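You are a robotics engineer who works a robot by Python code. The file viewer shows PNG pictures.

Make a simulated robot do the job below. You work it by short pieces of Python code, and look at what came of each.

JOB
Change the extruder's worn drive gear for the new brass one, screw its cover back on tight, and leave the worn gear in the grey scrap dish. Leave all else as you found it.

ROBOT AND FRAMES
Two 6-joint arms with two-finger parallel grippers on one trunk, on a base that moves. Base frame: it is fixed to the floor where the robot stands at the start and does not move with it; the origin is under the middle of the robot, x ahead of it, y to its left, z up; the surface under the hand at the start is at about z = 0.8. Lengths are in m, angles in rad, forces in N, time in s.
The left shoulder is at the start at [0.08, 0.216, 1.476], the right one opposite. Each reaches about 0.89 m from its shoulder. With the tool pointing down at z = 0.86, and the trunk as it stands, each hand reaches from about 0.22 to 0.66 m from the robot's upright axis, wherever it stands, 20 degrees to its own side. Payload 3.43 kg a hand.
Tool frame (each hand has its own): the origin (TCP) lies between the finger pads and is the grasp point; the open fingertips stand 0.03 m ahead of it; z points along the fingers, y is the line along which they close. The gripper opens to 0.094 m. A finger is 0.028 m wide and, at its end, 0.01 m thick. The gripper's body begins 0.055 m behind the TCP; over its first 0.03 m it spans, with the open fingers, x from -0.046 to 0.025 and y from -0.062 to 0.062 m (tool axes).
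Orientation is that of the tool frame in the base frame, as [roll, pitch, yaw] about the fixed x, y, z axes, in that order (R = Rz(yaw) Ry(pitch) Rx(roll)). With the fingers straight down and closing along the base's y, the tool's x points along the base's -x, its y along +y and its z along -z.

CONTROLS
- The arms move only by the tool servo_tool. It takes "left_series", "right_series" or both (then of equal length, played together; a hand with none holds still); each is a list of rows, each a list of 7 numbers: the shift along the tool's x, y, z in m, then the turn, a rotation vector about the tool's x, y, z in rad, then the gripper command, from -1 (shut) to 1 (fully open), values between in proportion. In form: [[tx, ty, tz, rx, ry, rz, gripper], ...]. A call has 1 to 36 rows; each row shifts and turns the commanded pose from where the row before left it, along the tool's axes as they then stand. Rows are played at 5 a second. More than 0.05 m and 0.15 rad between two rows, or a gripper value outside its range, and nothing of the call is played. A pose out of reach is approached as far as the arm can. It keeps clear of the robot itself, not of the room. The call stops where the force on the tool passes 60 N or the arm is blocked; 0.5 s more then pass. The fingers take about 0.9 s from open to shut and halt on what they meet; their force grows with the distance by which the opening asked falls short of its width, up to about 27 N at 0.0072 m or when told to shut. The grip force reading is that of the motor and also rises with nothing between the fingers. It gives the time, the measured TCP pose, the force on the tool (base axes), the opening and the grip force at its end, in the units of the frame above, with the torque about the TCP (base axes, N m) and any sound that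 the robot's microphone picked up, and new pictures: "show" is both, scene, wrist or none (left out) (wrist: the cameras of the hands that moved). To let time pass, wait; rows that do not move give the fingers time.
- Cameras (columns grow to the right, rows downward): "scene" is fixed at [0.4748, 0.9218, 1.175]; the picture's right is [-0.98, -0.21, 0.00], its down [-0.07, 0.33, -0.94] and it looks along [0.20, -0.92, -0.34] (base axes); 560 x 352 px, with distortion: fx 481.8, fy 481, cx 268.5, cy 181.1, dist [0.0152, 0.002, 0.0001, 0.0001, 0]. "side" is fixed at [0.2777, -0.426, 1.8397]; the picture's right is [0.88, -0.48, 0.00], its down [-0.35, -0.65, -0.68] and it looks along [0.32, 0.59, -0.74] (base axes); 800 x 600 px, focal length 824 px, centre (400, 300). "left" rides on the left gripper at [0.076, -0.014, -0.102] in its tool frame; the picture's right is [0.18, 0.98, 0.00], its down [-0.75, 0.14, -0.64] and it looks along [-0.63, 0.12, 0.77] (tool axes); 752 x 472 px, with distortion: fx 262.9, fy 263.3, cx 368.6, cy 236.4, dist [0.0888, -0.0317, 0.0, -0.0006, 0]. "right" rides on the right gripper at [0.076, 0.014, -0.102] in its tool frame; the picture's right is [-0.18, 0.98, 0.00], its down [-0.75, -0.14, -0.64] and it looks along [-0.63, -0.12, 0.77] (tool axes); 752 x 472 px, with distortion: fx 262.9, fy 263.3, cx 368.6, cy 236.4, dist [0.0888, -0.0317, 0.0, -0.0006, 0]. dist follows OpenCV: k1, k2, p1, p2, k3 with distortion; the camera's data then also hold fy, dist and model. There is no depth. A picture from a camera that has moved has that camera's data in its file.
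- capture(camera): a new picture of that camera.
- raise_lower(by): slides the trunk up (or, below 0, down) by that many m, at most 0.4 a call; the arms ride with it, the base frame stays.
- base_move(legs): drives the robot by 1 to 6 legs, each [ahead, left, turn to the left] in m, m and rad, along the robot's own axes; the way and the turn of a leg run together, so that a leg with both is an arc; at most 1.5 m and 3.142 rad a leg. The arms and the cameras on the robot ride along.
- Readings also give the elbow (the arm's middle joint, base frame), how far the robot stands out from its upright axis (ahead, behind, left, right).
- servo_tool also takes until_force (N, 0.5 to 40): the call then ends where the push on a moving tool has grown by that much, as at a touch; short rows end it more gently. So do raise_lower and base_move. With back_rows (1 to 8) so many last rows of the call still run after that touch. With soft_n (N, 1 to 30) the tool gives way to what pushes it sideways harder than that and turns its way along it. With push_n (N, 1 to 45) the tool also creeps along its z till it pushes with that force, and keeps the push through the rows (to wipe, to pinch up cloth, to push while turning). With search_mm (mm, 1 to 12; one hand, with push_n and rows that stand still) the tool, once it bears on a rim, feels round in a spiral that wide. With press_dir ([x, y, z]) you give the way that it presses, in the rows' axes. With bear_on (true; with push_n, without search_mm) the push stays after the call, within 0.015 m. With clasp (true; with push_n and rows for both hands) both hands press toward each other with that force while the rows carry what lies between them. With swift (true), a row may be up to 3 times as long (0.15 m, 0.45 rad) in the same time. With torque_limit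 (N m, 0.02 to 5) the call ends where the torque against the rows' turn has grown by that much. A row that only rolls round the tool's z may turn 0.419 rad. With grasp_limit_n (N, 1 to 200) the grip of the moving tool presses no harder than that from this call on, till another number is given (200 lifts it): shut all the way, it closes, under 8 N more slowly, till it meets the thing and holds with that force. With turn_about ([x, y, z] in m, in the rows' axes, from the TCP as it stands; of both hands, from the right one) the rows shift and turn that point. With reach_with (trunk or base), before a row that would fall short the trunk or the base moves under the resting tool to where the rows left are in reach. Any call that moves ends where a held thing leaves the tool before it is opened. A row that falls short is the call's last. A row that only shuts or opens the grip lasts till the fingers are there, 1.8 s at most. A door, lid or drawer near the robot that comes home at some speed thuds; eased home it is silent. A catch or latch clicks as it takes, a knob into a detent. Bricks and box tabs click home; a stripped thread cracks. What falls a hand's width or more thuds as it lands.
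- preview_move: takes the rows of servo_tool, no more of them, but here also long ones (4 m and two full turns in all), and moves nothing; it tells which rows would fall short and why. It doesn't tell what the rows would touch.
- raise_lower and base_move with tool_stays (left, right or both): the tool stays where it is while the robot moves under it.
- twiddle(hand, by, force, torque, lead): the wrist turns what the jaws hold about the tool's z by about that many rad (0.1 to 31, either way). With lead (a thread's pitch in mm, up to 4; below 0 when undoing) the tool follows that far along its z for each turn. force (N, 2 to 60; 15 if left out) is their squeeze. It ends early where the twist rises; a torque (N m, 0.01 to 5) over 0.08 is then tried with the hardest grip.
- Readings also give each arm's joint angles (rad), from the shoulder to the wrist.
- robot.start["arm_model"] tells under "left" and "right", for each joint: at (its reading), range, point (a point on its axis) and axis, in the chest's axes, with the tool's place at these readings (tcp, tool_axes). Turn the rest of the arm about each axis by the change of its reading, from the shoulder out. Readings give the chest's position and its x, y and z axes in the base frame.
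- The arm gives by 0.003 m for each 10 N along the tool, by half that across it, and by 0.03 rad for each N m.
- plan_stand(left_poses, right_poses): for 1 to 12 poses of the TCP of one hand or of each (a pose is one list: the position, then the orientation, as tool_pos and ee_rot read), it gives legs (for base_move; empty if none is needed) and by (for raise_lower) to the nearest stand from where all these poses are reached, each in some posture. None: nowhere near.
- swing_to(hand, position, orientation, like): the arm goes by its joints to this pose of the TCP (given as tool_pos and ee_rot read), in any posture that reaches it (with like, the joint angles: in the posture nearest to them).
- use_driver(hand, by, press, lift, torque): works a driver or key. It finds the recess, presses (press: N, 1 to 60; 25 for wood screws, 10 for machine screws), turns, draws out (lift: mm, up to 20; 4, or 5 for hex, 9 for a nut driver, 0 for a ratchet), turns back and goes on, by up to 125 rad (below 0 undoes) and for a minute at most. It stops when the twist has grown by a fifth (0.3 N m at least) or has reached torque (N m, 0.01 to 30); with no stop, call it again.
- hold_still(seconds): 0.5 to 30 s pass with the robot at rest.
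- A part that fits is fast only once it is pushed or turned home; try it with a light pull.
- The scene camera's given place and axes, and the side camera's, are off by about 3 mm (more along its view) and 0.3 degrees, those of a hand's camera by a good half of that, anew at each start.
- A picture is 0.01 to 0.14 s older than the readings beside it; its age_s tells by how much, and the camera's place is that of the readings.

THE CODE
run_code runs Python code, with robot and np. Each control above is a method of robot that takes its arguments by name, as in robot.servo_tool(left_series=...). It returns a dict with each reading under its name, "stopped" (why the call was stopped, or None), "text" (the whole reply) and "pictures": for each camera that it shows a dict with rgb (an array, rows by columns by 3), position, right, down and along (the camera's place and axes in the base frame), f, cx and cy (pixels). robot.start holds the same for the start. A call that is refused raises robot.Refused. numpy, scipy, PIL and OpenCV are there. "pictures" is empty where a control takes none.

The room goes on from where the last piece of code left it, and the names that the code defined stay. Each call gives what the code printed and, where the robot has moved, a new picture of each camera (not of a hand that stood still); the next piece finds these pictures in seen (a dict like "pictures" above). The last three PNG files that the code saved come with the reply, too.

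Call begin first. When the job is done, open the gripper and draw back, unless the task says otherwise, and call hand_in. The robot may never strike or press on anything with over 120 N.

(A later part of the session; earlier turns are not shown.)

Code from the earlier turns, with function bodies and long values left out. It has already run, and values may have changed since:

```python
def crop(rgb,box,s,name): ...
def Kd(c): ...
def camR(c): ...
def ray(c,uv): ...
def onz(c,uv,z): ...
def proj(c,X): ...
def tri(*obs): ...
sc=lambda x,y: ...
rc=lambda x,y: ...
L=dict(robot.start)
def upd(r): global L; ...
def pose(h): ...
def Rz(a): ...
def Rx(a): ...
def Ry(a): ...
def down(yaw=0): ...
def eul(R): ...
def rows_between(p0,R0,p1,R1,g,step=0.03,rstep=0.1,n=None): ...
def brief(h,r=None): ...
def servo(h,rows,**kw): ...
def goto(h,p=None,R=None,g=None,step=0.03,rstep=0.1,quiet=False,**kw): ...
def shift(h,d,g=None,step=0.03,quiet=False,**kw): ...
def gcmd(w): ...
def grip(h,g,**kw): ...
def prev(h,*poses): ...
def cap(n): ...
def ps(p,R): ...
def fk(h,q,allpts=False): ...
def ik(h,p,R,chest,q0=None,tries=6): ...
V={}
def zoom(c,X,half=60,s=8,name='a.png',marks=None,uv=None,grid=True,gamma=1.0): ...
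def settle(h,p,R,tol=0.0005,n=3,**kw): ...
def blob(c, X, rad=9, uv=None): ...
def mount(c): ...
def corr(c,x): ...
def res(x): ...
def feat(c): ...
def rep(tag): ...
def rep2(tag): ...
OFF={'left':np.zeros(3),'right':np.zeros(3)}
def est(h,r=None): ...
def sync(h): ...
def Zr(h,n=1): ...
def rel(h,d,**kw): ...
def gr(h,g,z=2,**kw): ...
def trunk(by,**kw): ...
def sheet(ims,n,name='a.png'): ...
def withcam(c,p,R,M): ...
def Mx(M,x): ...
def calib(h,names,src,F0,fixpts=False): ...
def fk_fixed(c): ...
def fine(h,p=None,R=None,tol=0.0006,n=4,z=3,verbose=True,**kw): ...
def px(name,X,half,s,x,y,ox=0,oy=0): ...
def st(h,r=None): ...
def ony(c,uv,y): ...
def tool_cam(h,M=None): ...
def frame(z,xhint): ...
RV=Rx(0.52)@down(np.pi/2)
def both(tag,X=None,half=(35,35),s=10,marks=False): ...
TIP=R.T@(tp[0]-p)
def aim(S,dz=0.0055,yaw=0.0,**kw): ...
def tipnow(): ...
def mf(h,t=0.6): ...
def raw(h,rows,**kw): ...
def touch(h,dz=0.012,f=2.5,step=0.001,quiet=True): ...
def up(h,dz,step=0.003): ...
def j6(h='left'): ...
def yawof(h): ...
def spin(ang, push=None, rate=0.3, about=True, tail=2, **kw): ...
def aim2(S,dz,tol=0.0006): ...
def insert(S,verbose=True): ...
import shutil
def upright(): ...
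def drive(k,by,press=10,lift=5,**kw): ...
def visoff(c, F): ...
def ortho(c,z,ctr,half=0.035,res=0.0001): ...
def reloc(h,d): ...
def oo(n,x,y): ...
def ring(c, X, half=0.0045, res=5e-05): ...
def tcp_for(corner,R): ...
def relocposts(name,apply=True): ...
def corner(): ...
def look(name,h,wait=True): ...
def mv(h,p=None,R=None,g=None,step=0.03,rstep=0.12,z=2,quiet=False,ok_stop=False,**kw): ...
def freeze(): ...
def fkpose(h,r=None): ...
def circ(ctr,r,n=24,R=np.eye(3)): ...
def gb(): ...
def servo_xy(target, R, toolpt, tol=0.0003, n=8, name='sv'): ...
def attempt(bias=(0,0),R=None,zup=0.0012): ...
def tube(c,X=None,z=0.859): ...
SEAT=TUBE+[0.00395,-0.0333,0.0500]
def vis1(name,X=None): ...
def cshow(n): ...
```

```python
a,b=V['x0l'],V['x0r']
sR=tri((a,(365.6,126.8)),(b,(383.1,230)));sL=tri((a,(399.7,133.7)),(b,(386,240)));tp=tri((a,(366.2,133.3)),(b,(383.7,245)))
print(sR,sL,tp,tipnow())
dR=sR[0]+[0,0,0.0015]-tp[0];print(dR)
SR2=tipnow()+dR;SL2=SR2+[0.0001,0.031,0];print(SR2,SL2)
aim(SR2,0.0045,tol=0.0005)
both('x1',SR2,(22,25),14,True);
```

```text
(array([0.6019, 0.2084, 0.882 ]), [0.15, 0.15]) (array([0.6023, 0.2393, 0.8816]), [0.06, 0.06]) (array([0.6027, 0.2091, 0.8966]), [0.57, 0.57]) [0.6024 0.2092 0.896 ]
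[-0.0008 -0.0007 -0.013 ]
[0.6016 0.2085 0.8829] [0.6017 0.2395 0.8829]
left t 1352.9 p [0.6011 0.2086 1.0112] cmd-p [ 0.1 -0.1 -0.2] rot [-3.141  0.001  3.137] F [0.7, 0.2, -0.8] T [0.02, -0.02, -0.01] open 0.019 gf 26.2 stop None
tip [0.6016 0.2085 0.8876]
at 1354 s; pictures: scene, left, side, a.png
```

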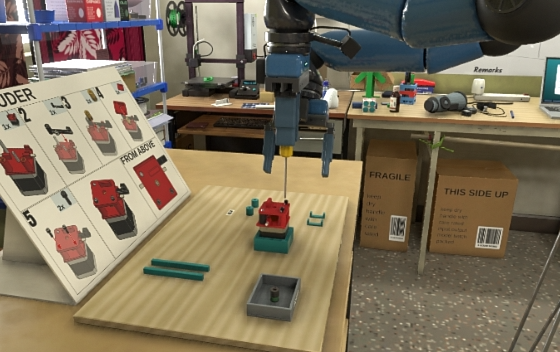

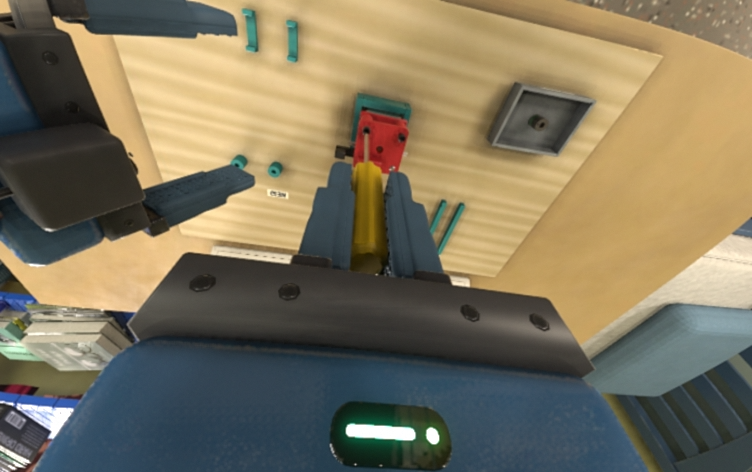

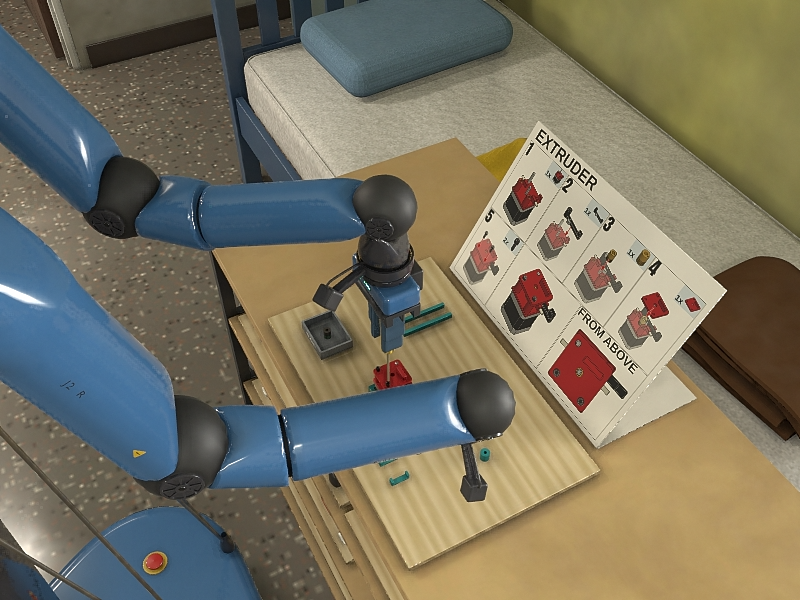

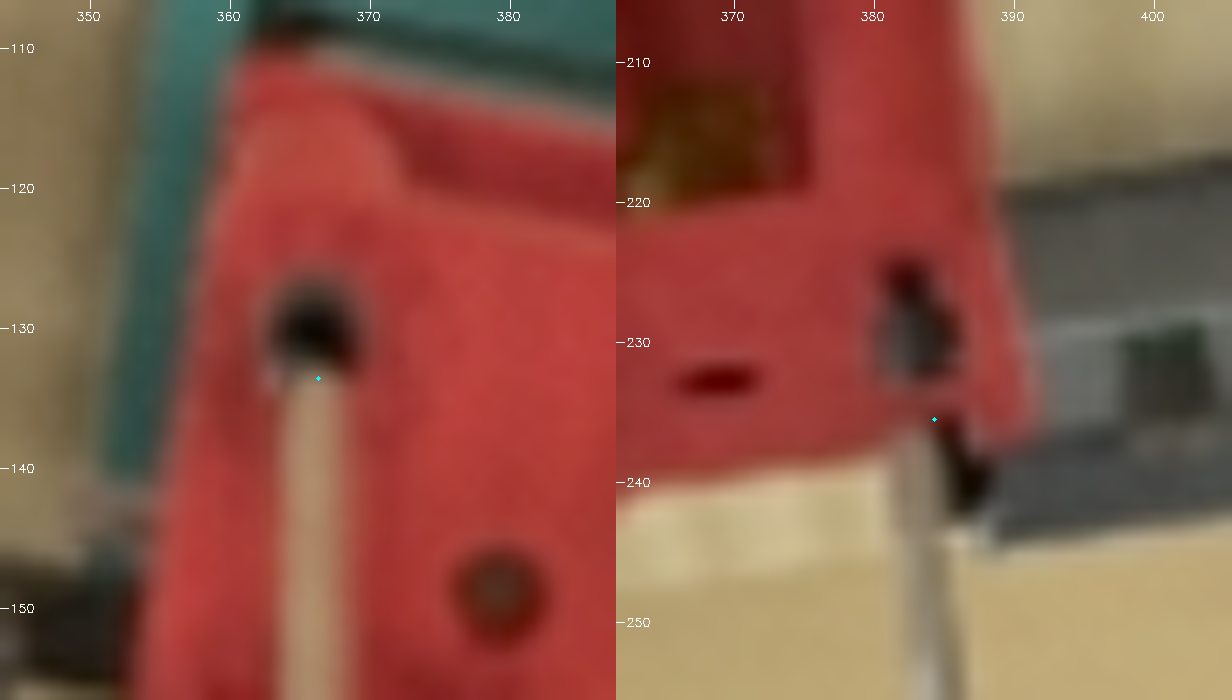

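```python
rel('left',[-0.0006,0,0],quiet=True)
TURN={'R':0,'L':0}
ims=[]
for i in range(2):
    r=drive('R',22-TURN['R'],torque=0.25)
    b=look('u','right');ims.append(zoom(b,SR2,(22,25),14,None,gamma=.8))
    if r['stopped'] or TURN['R']>15: break
sheet(ims,2)
```

```text
lean 0.001 t 1414.5 tip [0.6026 0.2089 0.8864] total 6.9 stop None ['turned: 6.859'] [0.1, -0.4, 0.3] [0.02, 0.02, -0.01]
lean 0.016 t 1467.4 tip [0.6027 0.2086 0.8862] total 7.4 stop None ['turned: 0.541'] [0.3, -0.3, -0.8] [0.04, 0.02, 0.04]
at 1468 s; pictures: scene, left, side, a.png
```

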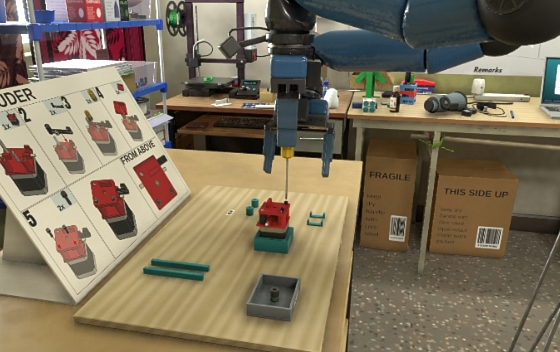

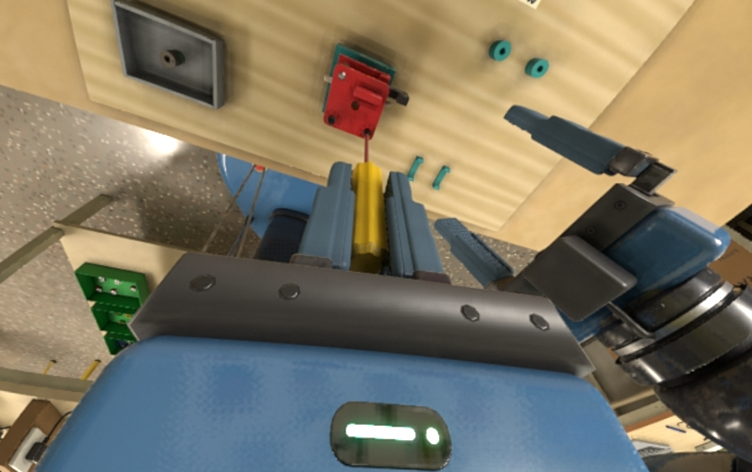

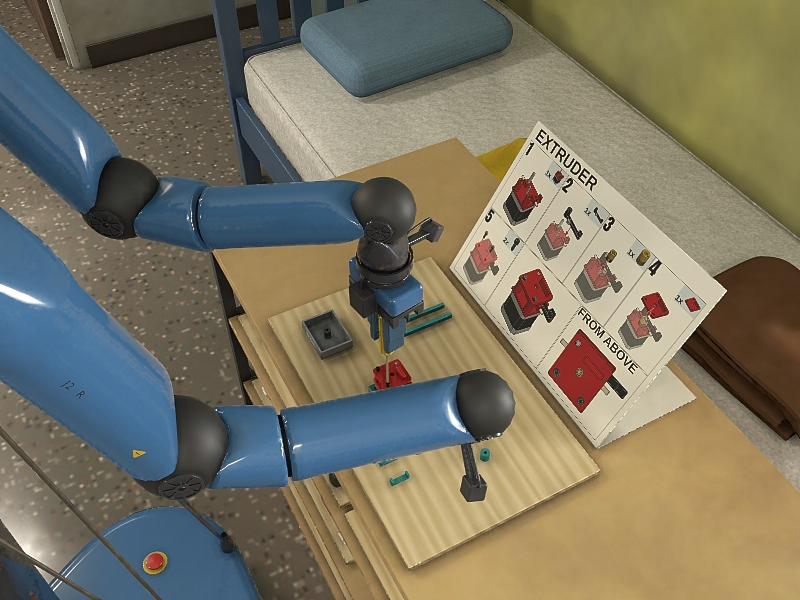

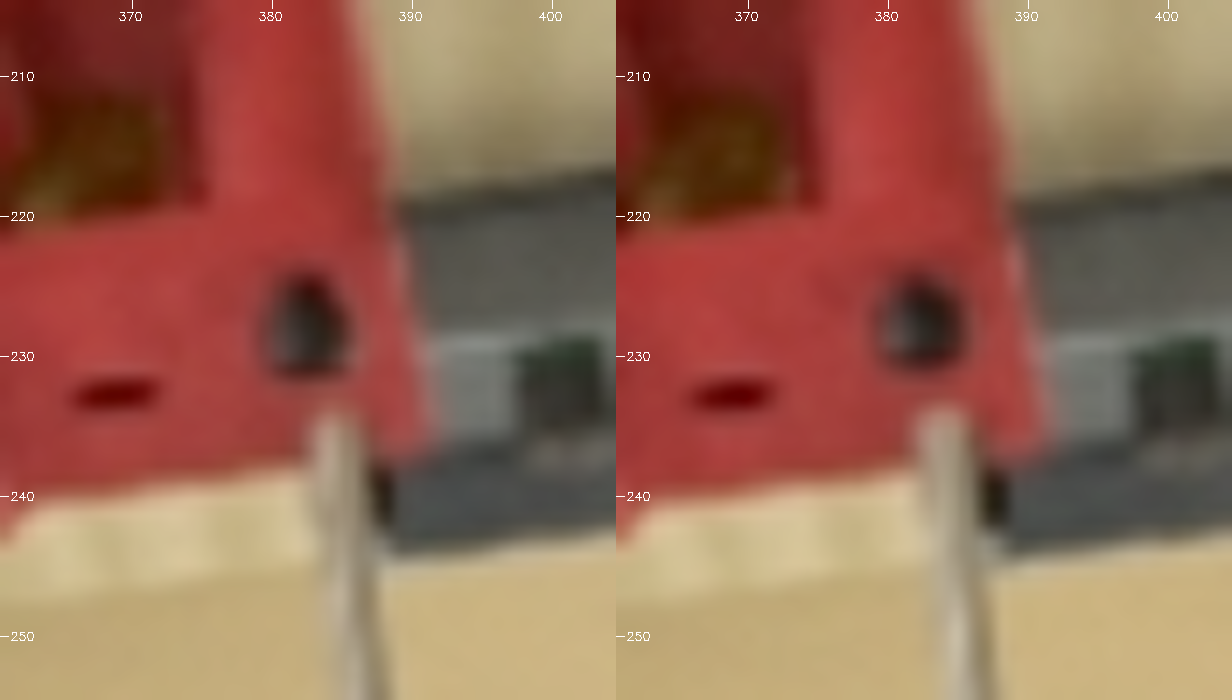

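```python
up('left',0.005)
R=down(0);fine('left',SL2+[-0.0006,0,0.008]-R@TIP,R,verbose=False)
aim(SL2+[-0.0006,0,0],0.0045,tol=0.0005)
both('x2',SL2,(22,25),14,True);shutil.copy('a.png','b.png')
ims=[]
for i in range(2):
    r=drive('L',40,torque=0.25)
    b=look('u','right');ims.append(zoom(b,SL2,(22,25),14,None,gamma=.8))
    if r['stopped']: break
sheet(ims,2)
```

```text
left t 1482.3 p [0.6005 0.2399 1.0115] cmd-p [ 0.1 -0.3 -0.4] rot [ 3.141 -0.004  3.139] F [0.1, 0.1, -1.1] T [0.04, 0.02, -0.01] open 0.019 gf 26.4 stop None
tip [0.6004 0.2399 0.8879]
lean 0.005 t 1543.6 tip [0.603  0.2414 0.8842] total 8.0 stop None ['turned: 8.046'] [-0.1, -0.1, -1.0] [-0.01, 0.0, -0.02]
lean 0.005 t 1598.7 tip [0.6032 0.2412 0.8843] total 29.2 stop None ['turned: 21.171'] [0.0, 0.2, -1.0] [-0.03, 0.03, 0.02]
at 1599 s; pictures: scene, left, side, b.png, a.png
```

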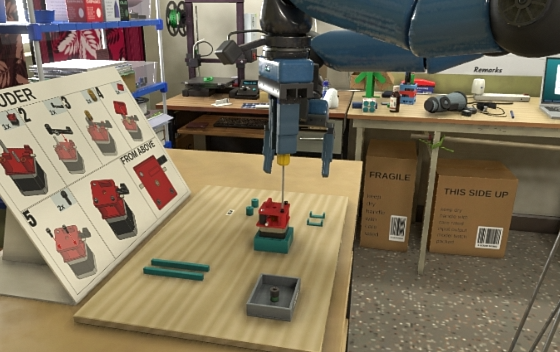

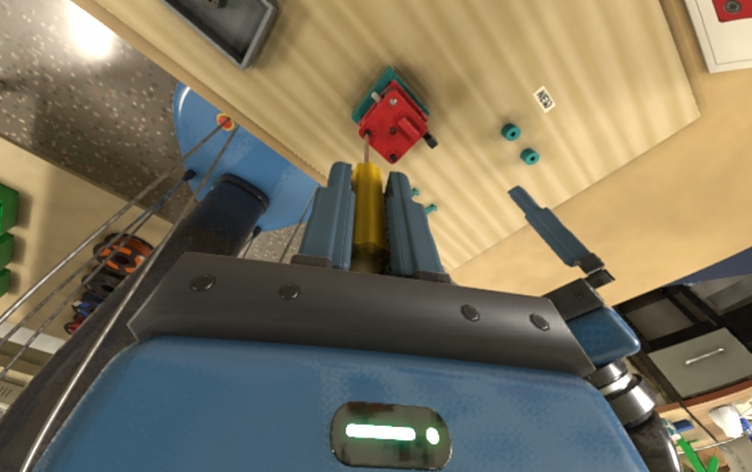

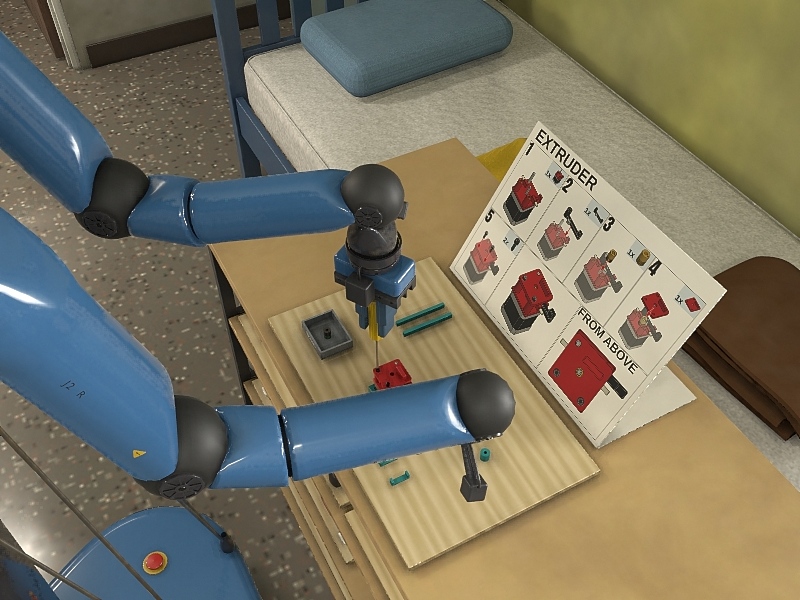

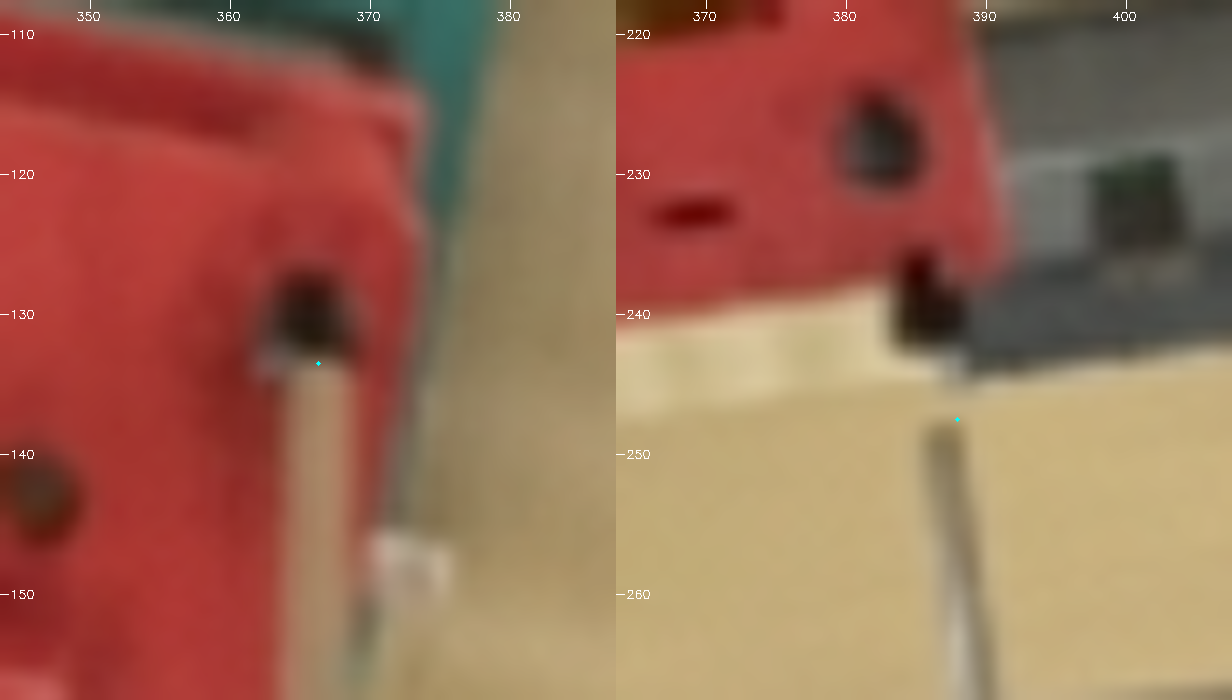

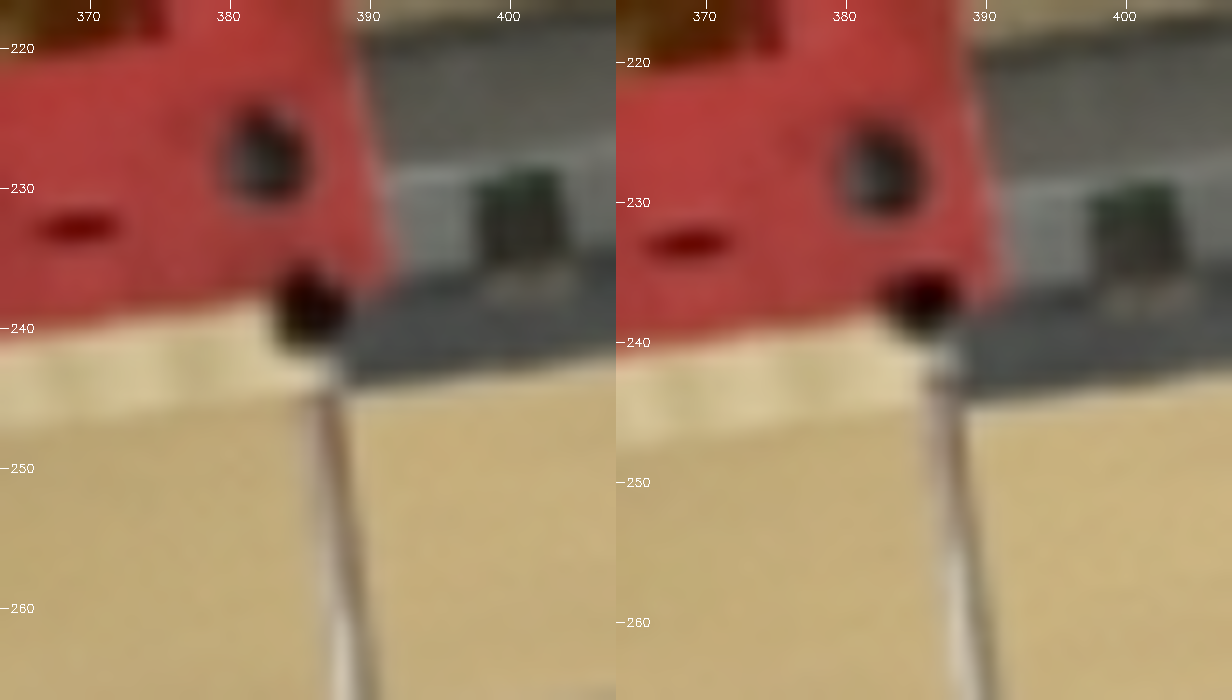

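```python
r=drive('L',14,torque=0.3)
b=look('u','right');zoom(b,SL2,(22,25),14,'a.png',gamma=.8);
```

```text
lean 0.014 t 1652.3 tip [0.6027 0.2408 0.8815] total 31.2 stop None ['turned: 1.937'] [0.1, -1.3, -0.1] [0.01, 0.01, -0.01]
a.png origin 365 217 scale 14
at 1653 s; pictures: scene, left, side, a.png
```

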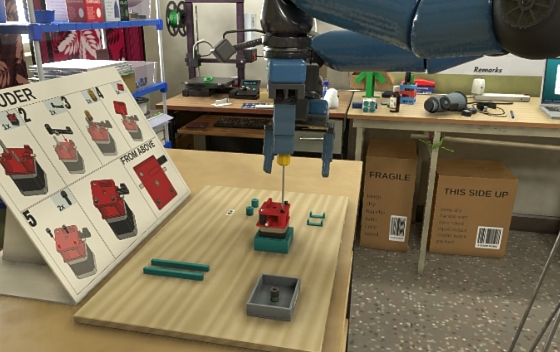

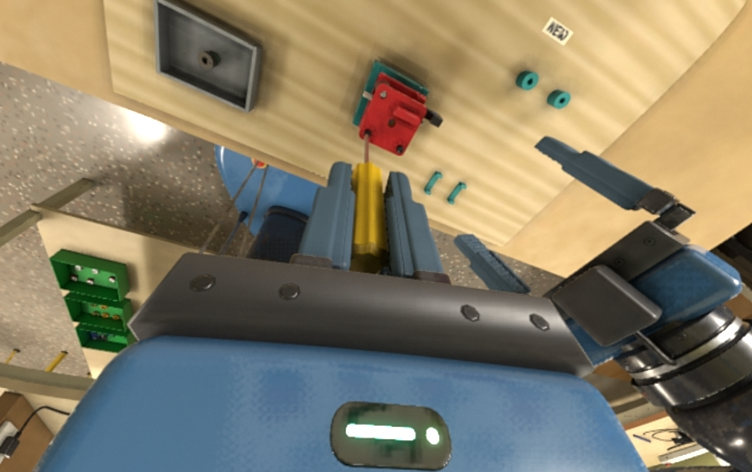

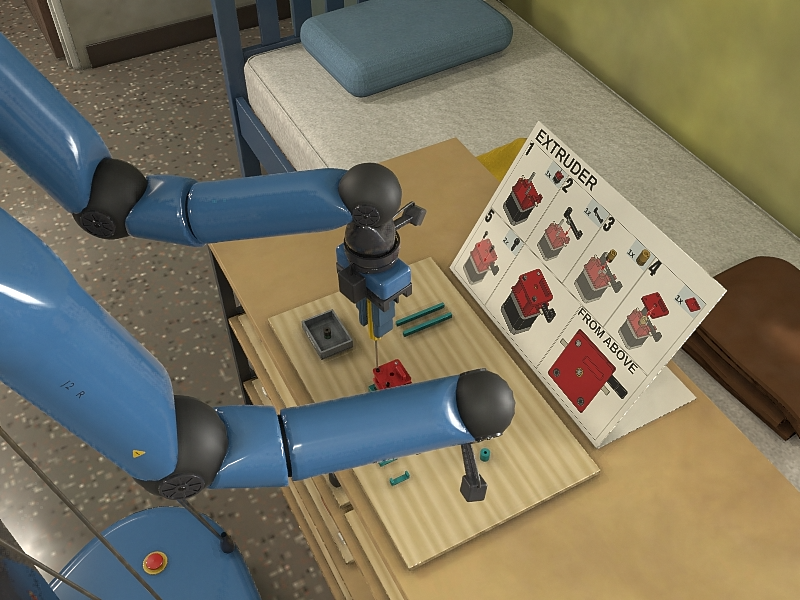

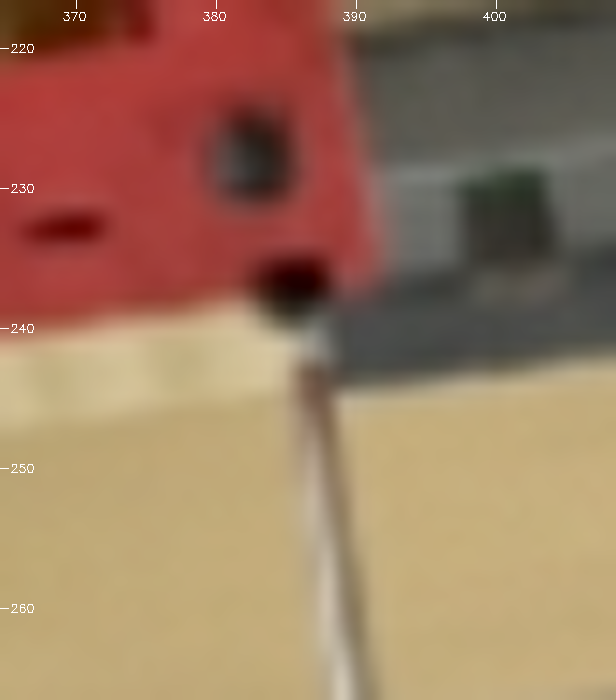

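```python
up('left',0.002)
r=drive('L',10,torque=0.3)
b=look('u','right');zoom(b,SL2,(22,25),14,'a.png',gamma=.8);print(L['left_joint angles'])
```

```text
lean 0.016 t 1716.8 tip [0.6015 0.24   0.8764] total 31.2 stop the bit has found no recess ['left_mean force: [0.28, 0.06, 3.45]', 'right_mean force: [-0.01, -0.01, 0.03]', 'turned: 0.0'] [-0.6, 0.4, 2.5] [-0.01, 0.0, -0.02]
a.png origin 364 217 scale 14
[-0.588, 0.412, 0.0, 1.344, 0.002, -1.773, 0.04]
at 1717 s; pictures: scene, left, side, a.png
```

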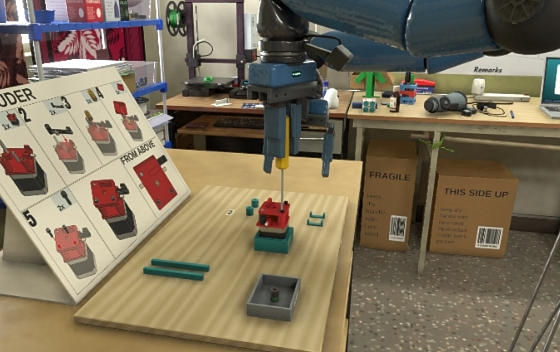

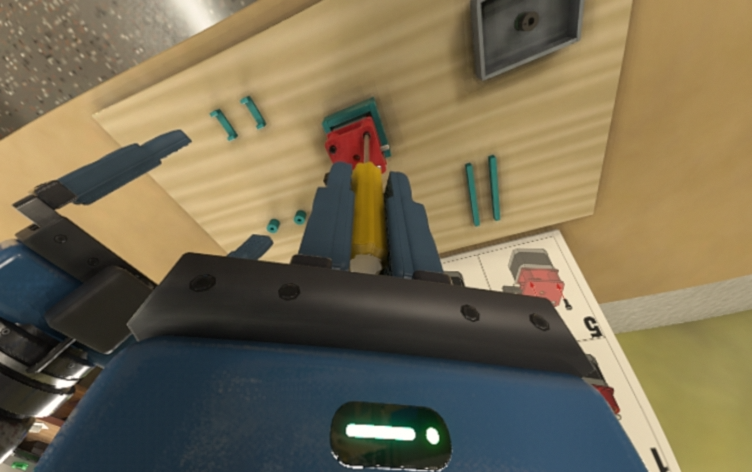

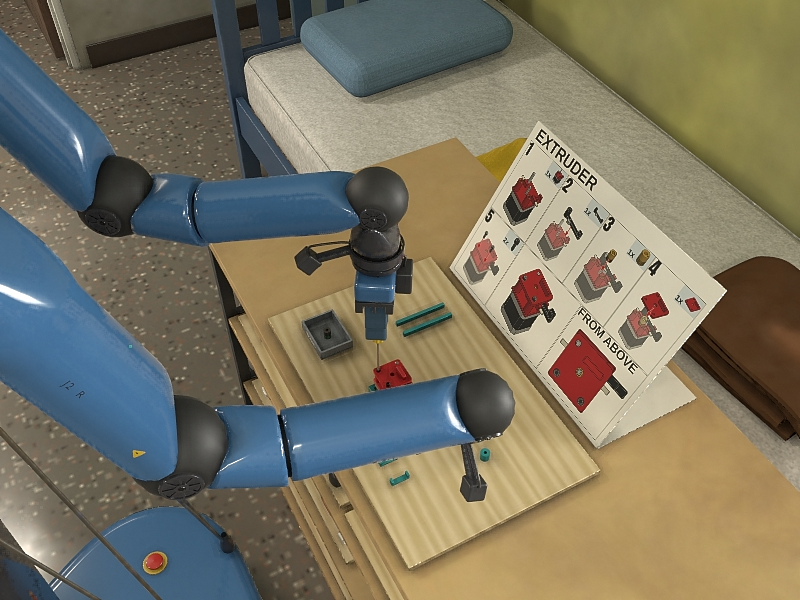

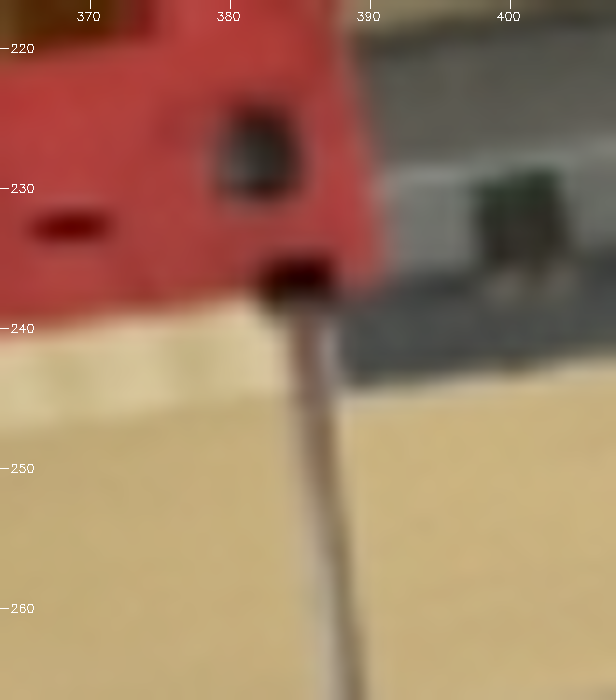

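```python
def extra(r): return [ln for ln in r['text'].split('\n') if ln.split(':')[0] not in robot.start and 'joints allow' not in ln and 'mean force' not in ln]
def cw(total,step=0.06,lim=0.25,push=8,tl=None):
    n=int(round(abs(total)/step));sg=np.sign(total)
    for i in range(n):
        kw={} if tl is None else {'torque_limit':tl}
        r=servo('left',[[0,0,0,0,0,sg*step/2,-1.]]*2+Zr('left',2),push_n=push,**kw)
        T=np.array(L['left_torque']);print('j6 %.3f'%j6(),'z %.4f'%tipnow()[2],'F',L['left_wrist_force'],'T',L['left_torque'],'open',L['left_opening'],r['stopped'] or '',extra(r) or '')
        if abs(T[2])>lim or r['stopped'] or extra(r) or abs(j6())>2.85: break
    sync('left');return r
cw(2.7,0.09);
```

```text
j6 -0.045 z 0.8752 F [-0.2, 0.9, 10.1] T [0.1, 0.11, -0.03] open 0.019  
j6 -0.138 z 0.8755 F [-1.0, 0.2, 6.4] T [0.13, 0.11, 0.01] open 0.019  
j6 -0.225 z 0.8761 F [-0.6, 0.2, 6.4] T [0.01, 0.07, 0.01] open 0.019  
j6 -0.318 z 0.8756 F [-0.9, 0.6, 6.7] T [0.09, 0.08, 0.03] open 0.019  
j6 -0.403 z 0.8757 F [0.8, 0.4, 6.4] T [0.17, -0.01, 0.0] open 0.019  
j6 -0.492 z 0.8758 F [-1.0, 1.2, 6.6] T [0.2, -0.08, 0.04] open 0.019  
j6 -0.586 z 0.8760 F [0.2, 1.9, 9.1] T [0.15, -0.02, -0.01] open 0.019  
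j6 -0.672 z 0.8758 F [0.9, 2.1, 6.7] T [0.16, -0.03, 0.0] open 0.019  
j6 -0.766 z 0.8759 F [1.8, 1.4, 6.8] T [0.14, -0.01, 0.01] open 0.019  
j6 -0.857 z 0.8758 F [1.0, 1.5, 5.5] T [0.17, -0.16, 0.04] open 0.019  
j6 -0.944 z 0.8765 F [1.7, 1.9, 6.3] T [0.23, -0.05, -0.02] open 0.019  
j6 -1.035 z 0.8757 F [0.7, 1.6, 6.9] T [0.19, -0.12, 0.03] open 0.019  
j6 -1.124 z 0.8757 F [1.5, 0.5, 8.6] T [0.17, -0.1, 0.03] open 0.019  
j6 -1.215 z 0.8758 F [0.9, 0.2, 7.0] T [0.13, -0.09, 0.03] open 0.019  
j6 -1.306 z 0.8754 F [0.9, 1.4, 6.8] T [0.17, -0.11, -0.01] open 0.019  
j6 -1.395 z 0.8759 F [1.4, 1.9, 7.6] T [0.21, -0.14, -0.02] open 0.019  
j6 -1.484 z 0.8760 F [1.2, 2.0, 8.1] T [0.18, -0.13, 0.02] open 0.019  
j6 -1.580 z 0.8759 F [1.7, 0.7, 8.3] T [0.11, -0.19, 0.04] open 0.019  
j6 -1.662 z 0.8759 F [1.5, 1.9, 6.7] T [0.22, -0.19, 0.05] open 0.019  
j6 -1.752 z 0.8760 F [1.7, 1.2, 8.9] T [0.16, -0.18, 0.01] open 0.019  
j6 -1.847 z 0.8757 F [1.7, 1.2, 8.1] T [0.13, -0.17, 0.03] open 0.019  
j6 -1.941 z 0.8758 F [1.3, 0.9, 7.7] T [0.12, -0.21, -0.01] open 0.019  
j6 -2.028 z 0.8760 F [0.9, 0.3, 7.5] T [0.05, -0.15, 0.03] open 0.019  
j6 -2.115 z 0.8758 F [2.6, -0.1, 6.9] T [0.02, -0.21, 0.03] open 0.019  
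j6 -2.211 z 0.8765 F [2.5, 0.1, 6.6] T [-0.02, -0.17, 0.05] open 0.019  
j6 -2.299 z 0.8757 F [2.5, 1.0, 7.6] T [-0.03, -0.18, 0.03] open 0.019  
j6 -2.388 z 0.8757 F [1.3, -0.5, 7.6] T [-0.04, -0.19, 0.02] open 0.019  
j6 -2.477 z 0.8751 F [1.7, -0.9, 8.7] T [-0.04, -0.17, 0.05] open 0.019  
j6 -2.564 z 0.8763 F [2.2, 0.3, 9.6] T [-0.05, -0.31, 0.02] open 0.019  
j6 -2.656 z 0.8762 F [2.0, 0.1, 8.6] T [-0.02, -0.22, 0.03] open 0.019
at 1748 s; pictures: scene, left, side
```

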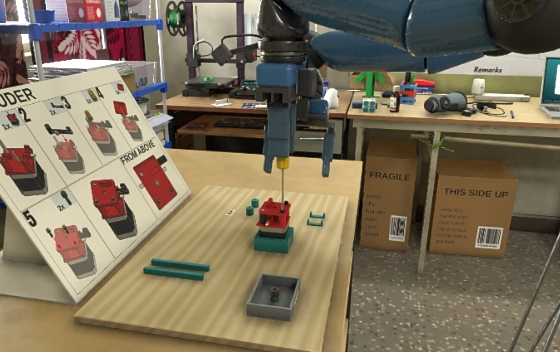

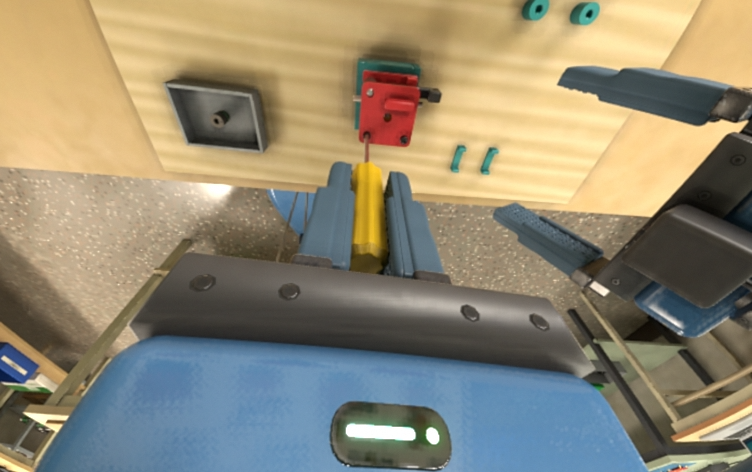

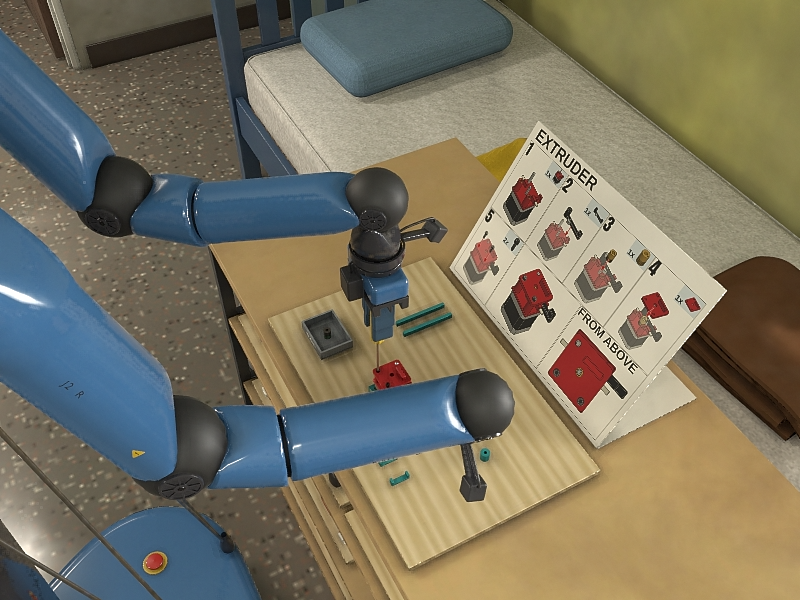

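```python
def lift_out(S=None):
    # unload, take the side force off, then draw the bit out
    servo('left',Zr('left',6),push_n=1.5)
    for i in range(4):
        F=mf('left',0.5)
        if np.hypot(*F[:2])<0.7: break
        servo('left',[[*map(float,est('left')[1].T@np.array([F[0],F[1],0])*0.0006),0,0,0,-1.]]+Zr('left',2))
    z0=tipnow()[2];sync('left')
    for i in range(6):
        up('left',0.002,step=0.001)
        if tipnow()[2]>z0+0.005: break
        if L['left_wrist_force'][2]<-5: print('sticking',L['left_wrist_force']);servo('left',[[0,0,0,0,0,-0.06,-1.],[0,0,0,0,0,0.06,-1.]]+Zr('left',1))
    print('out',tipnow(),L['left_wrist_force'],'side F was',F)
def tip_vis(tag,S,show=True):
    # tip and head by both cameras
    a,b=both(tag,S,(16,18),16,True)
    return a,b
lift_out()
spin(-5*np.pi/3,rate=0.35);print(j6())
S=np.array([0.6018,0.2402,0.879])
aim2(S,0.003,tol=0.0005)
tip_vis('y0',S);
```

```text
sticking [0.7, -1.4, -5.1]
sticking [-0.3, -0.8, -8.7]
out [0.6047 0.2384 0.8844] [0.2, 0.6, -0.3] side F was [ 0.33 -0.98  1.11]
2.573
tip [0.6017 0.2407 0.8828]
at 1770 s; pictures: scene, left, side, a.png
```

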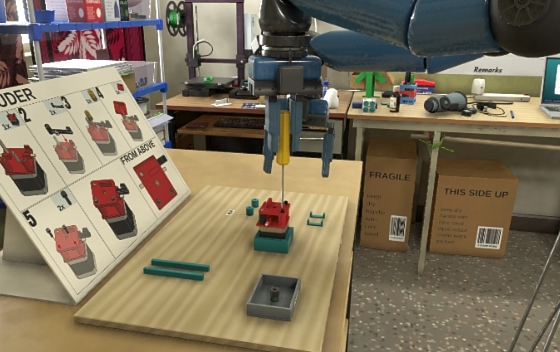

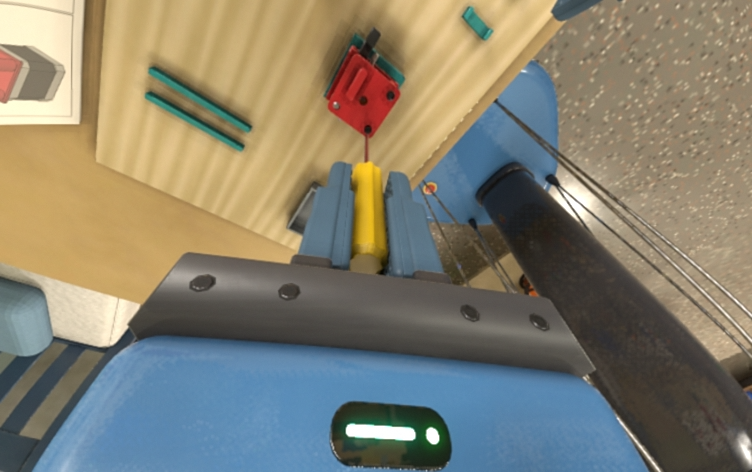

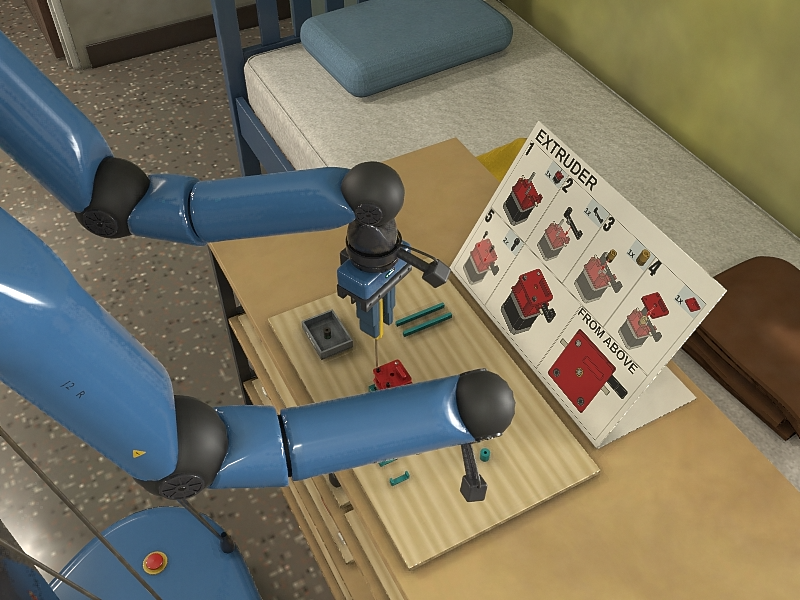

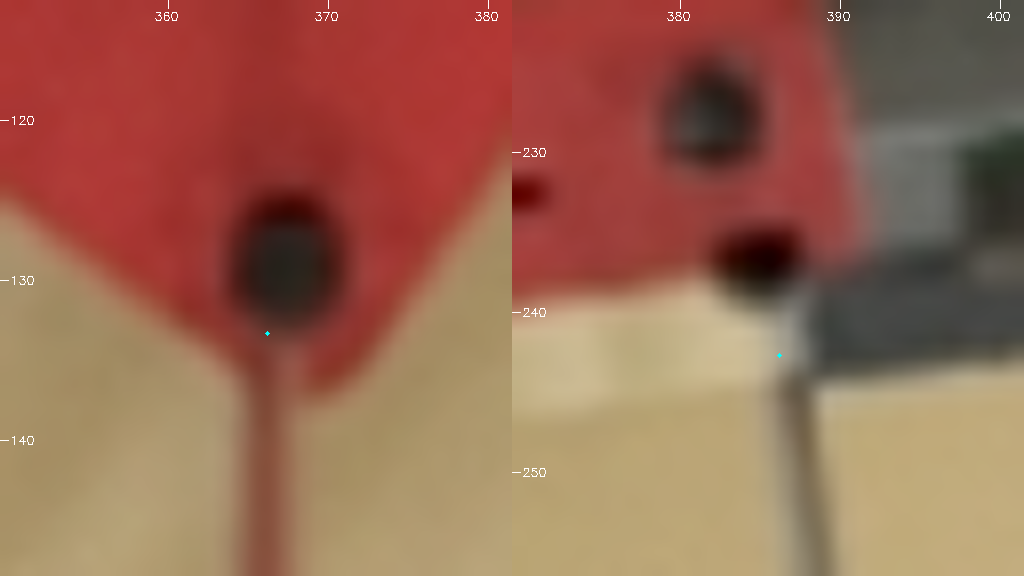

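```python
print(tipnow(), L.keys())
```

```text
[0.6017 0.2407 0.8828] dict_keys(['stopped', 'text', 't', 'left_tool_pos', 'left_ee_rot', 'left_wrist_force', 'left_torque', 'left_opening', 'left_gripper_force', 'left_joint angles', 'left_elbow', 'right_tool_pos', 'right_ee_rot', 'right_wrist_force', 'right_torque', 'right_opening', 'right_gripper_force', 'right_joint angles', 'right_elbow', 'trunk travel left (down, up)', 'robot x, y, heading', 'stands out', 'chest position', 'chest axes', 'pictures', 'arm_model', "right joints allow a turn about the tool's z of", 'left_mean force', 'right_mean force', "left joints allow a turn about the tool's z of", 'turned', 'stopped in row 5 (left hand)', 'stopped in row 9 (left hand)', 'stopped in row 10 (left hand)', 'stopped in row 6 (left hand)', 'stopped in row 11 (right hand)', 'stopped in row 12 (right hand)', 'stopped in row 14 (right hand)', 'stopped in row 3 (right hand)', 'stopped in row 17 (right hand)', 'stopped in row 9 (right hand)', 'stopped in row 6 (right hand)', 'stopped in row 5 (right hand)', 'stopped in row 10 (right hand)'])
at 1770 s; pictures: none, as the robot has not moved
```

```python
SLn=np.array([0.6025,0.2394,0.879])
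aim2(SLn,0.0035,tol=0.0004)
print(j6(),tipnow(),L['left_ee_rot'])
both('z0',X=SLn+[0,0,0.001])
```

```text
2.576 [0.6029 0.2399 0.882 ] [-3.14, 0.0, -1.156]
tip [0.6029 0.2399 0.882 ]
at 1774 s; pictures: scene, side, a.png
```

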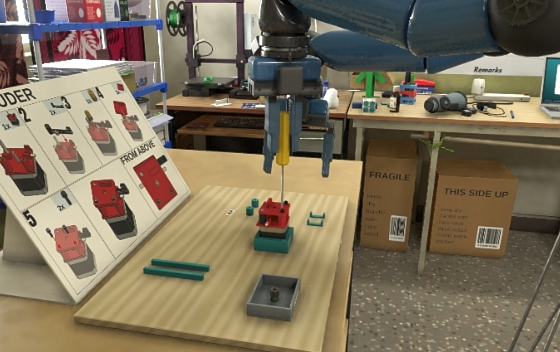

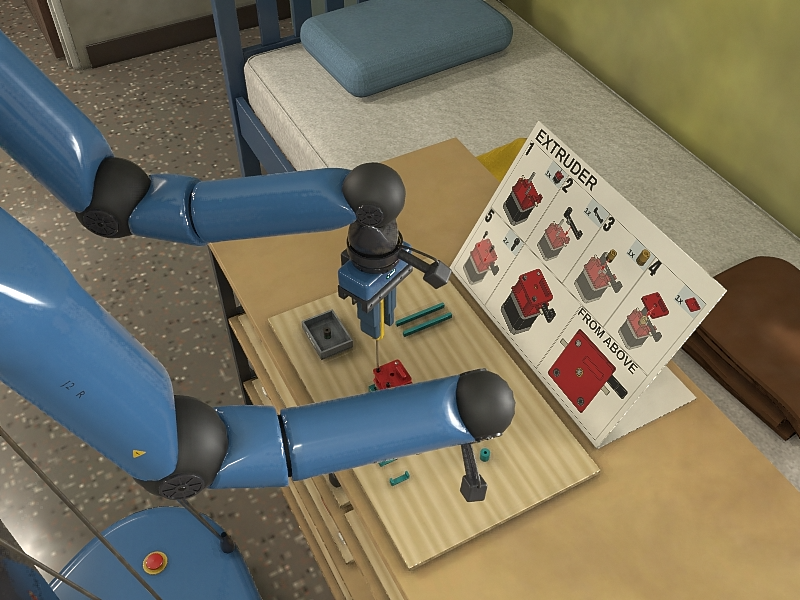

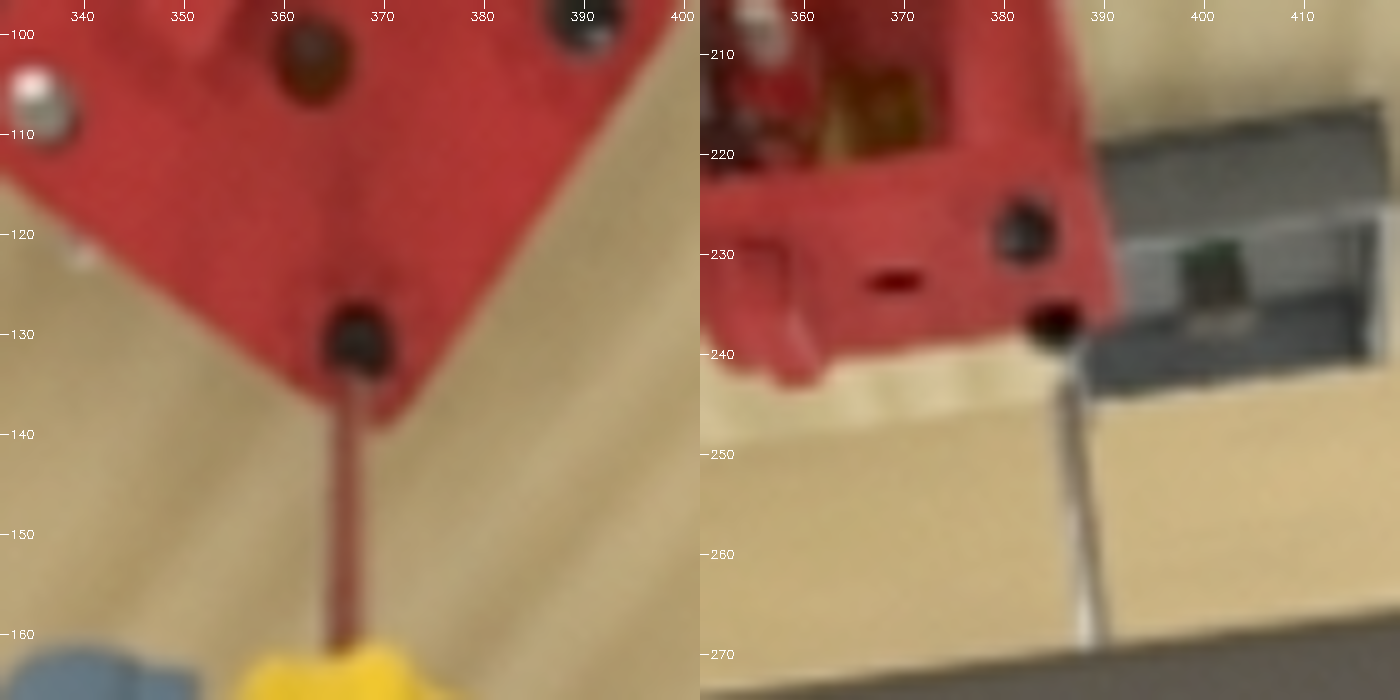

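```python
a=V['z0l'];b=V['z0r']
print('tip proj',proj(a,tipnow()),proj(b,tipnow()))
print('head L',onz(a,(367.4,131),0.878))
print('head R',ony(b,(385.0,238.5),0.2397))
```

```text
tip proj [366.2809 133.4504] [384.9364 241.97  ]
head L [0.6025 0.2389 0.878 ]
head R [0.6023 0.2397 0.8783]
at 1774 s; pictures: none, as the robot has not moved
```

```python
SLn=np.array([0.6028,0.2391,0.879])
aim2(SLn,0.003,tol=0.0004);print(tipnow())
r=touch('left',0.010,f=2.5);print(tipnow(),r['stopped'],L['left_wrist_force'])
r=servo('left',Zr('left',5),push_n=6);print(tipnow(),r['stopped'],L['left_wrist_force'],L['left_torque'])
both('z1',X=SLn+[0,0,0.001])
```

```text
[0.6039 0.2392 0.8827]
[0.6044 0.2393 0.8783] stopped in row 8 (left hand): the force on the tool changed by as much as was asked; the commanded pose now lies on the row's line, as far along as the tool got [0.2, 0.3, 0.6]
[0.6046 0.2397 0.8786] None [-0.9, 0.8, 4.7] [0.02, 0.08, 0.04]
tip [0.6046 0.2397 0.8786]
at 1782 s; pictures: scene, left, side, a.png
```

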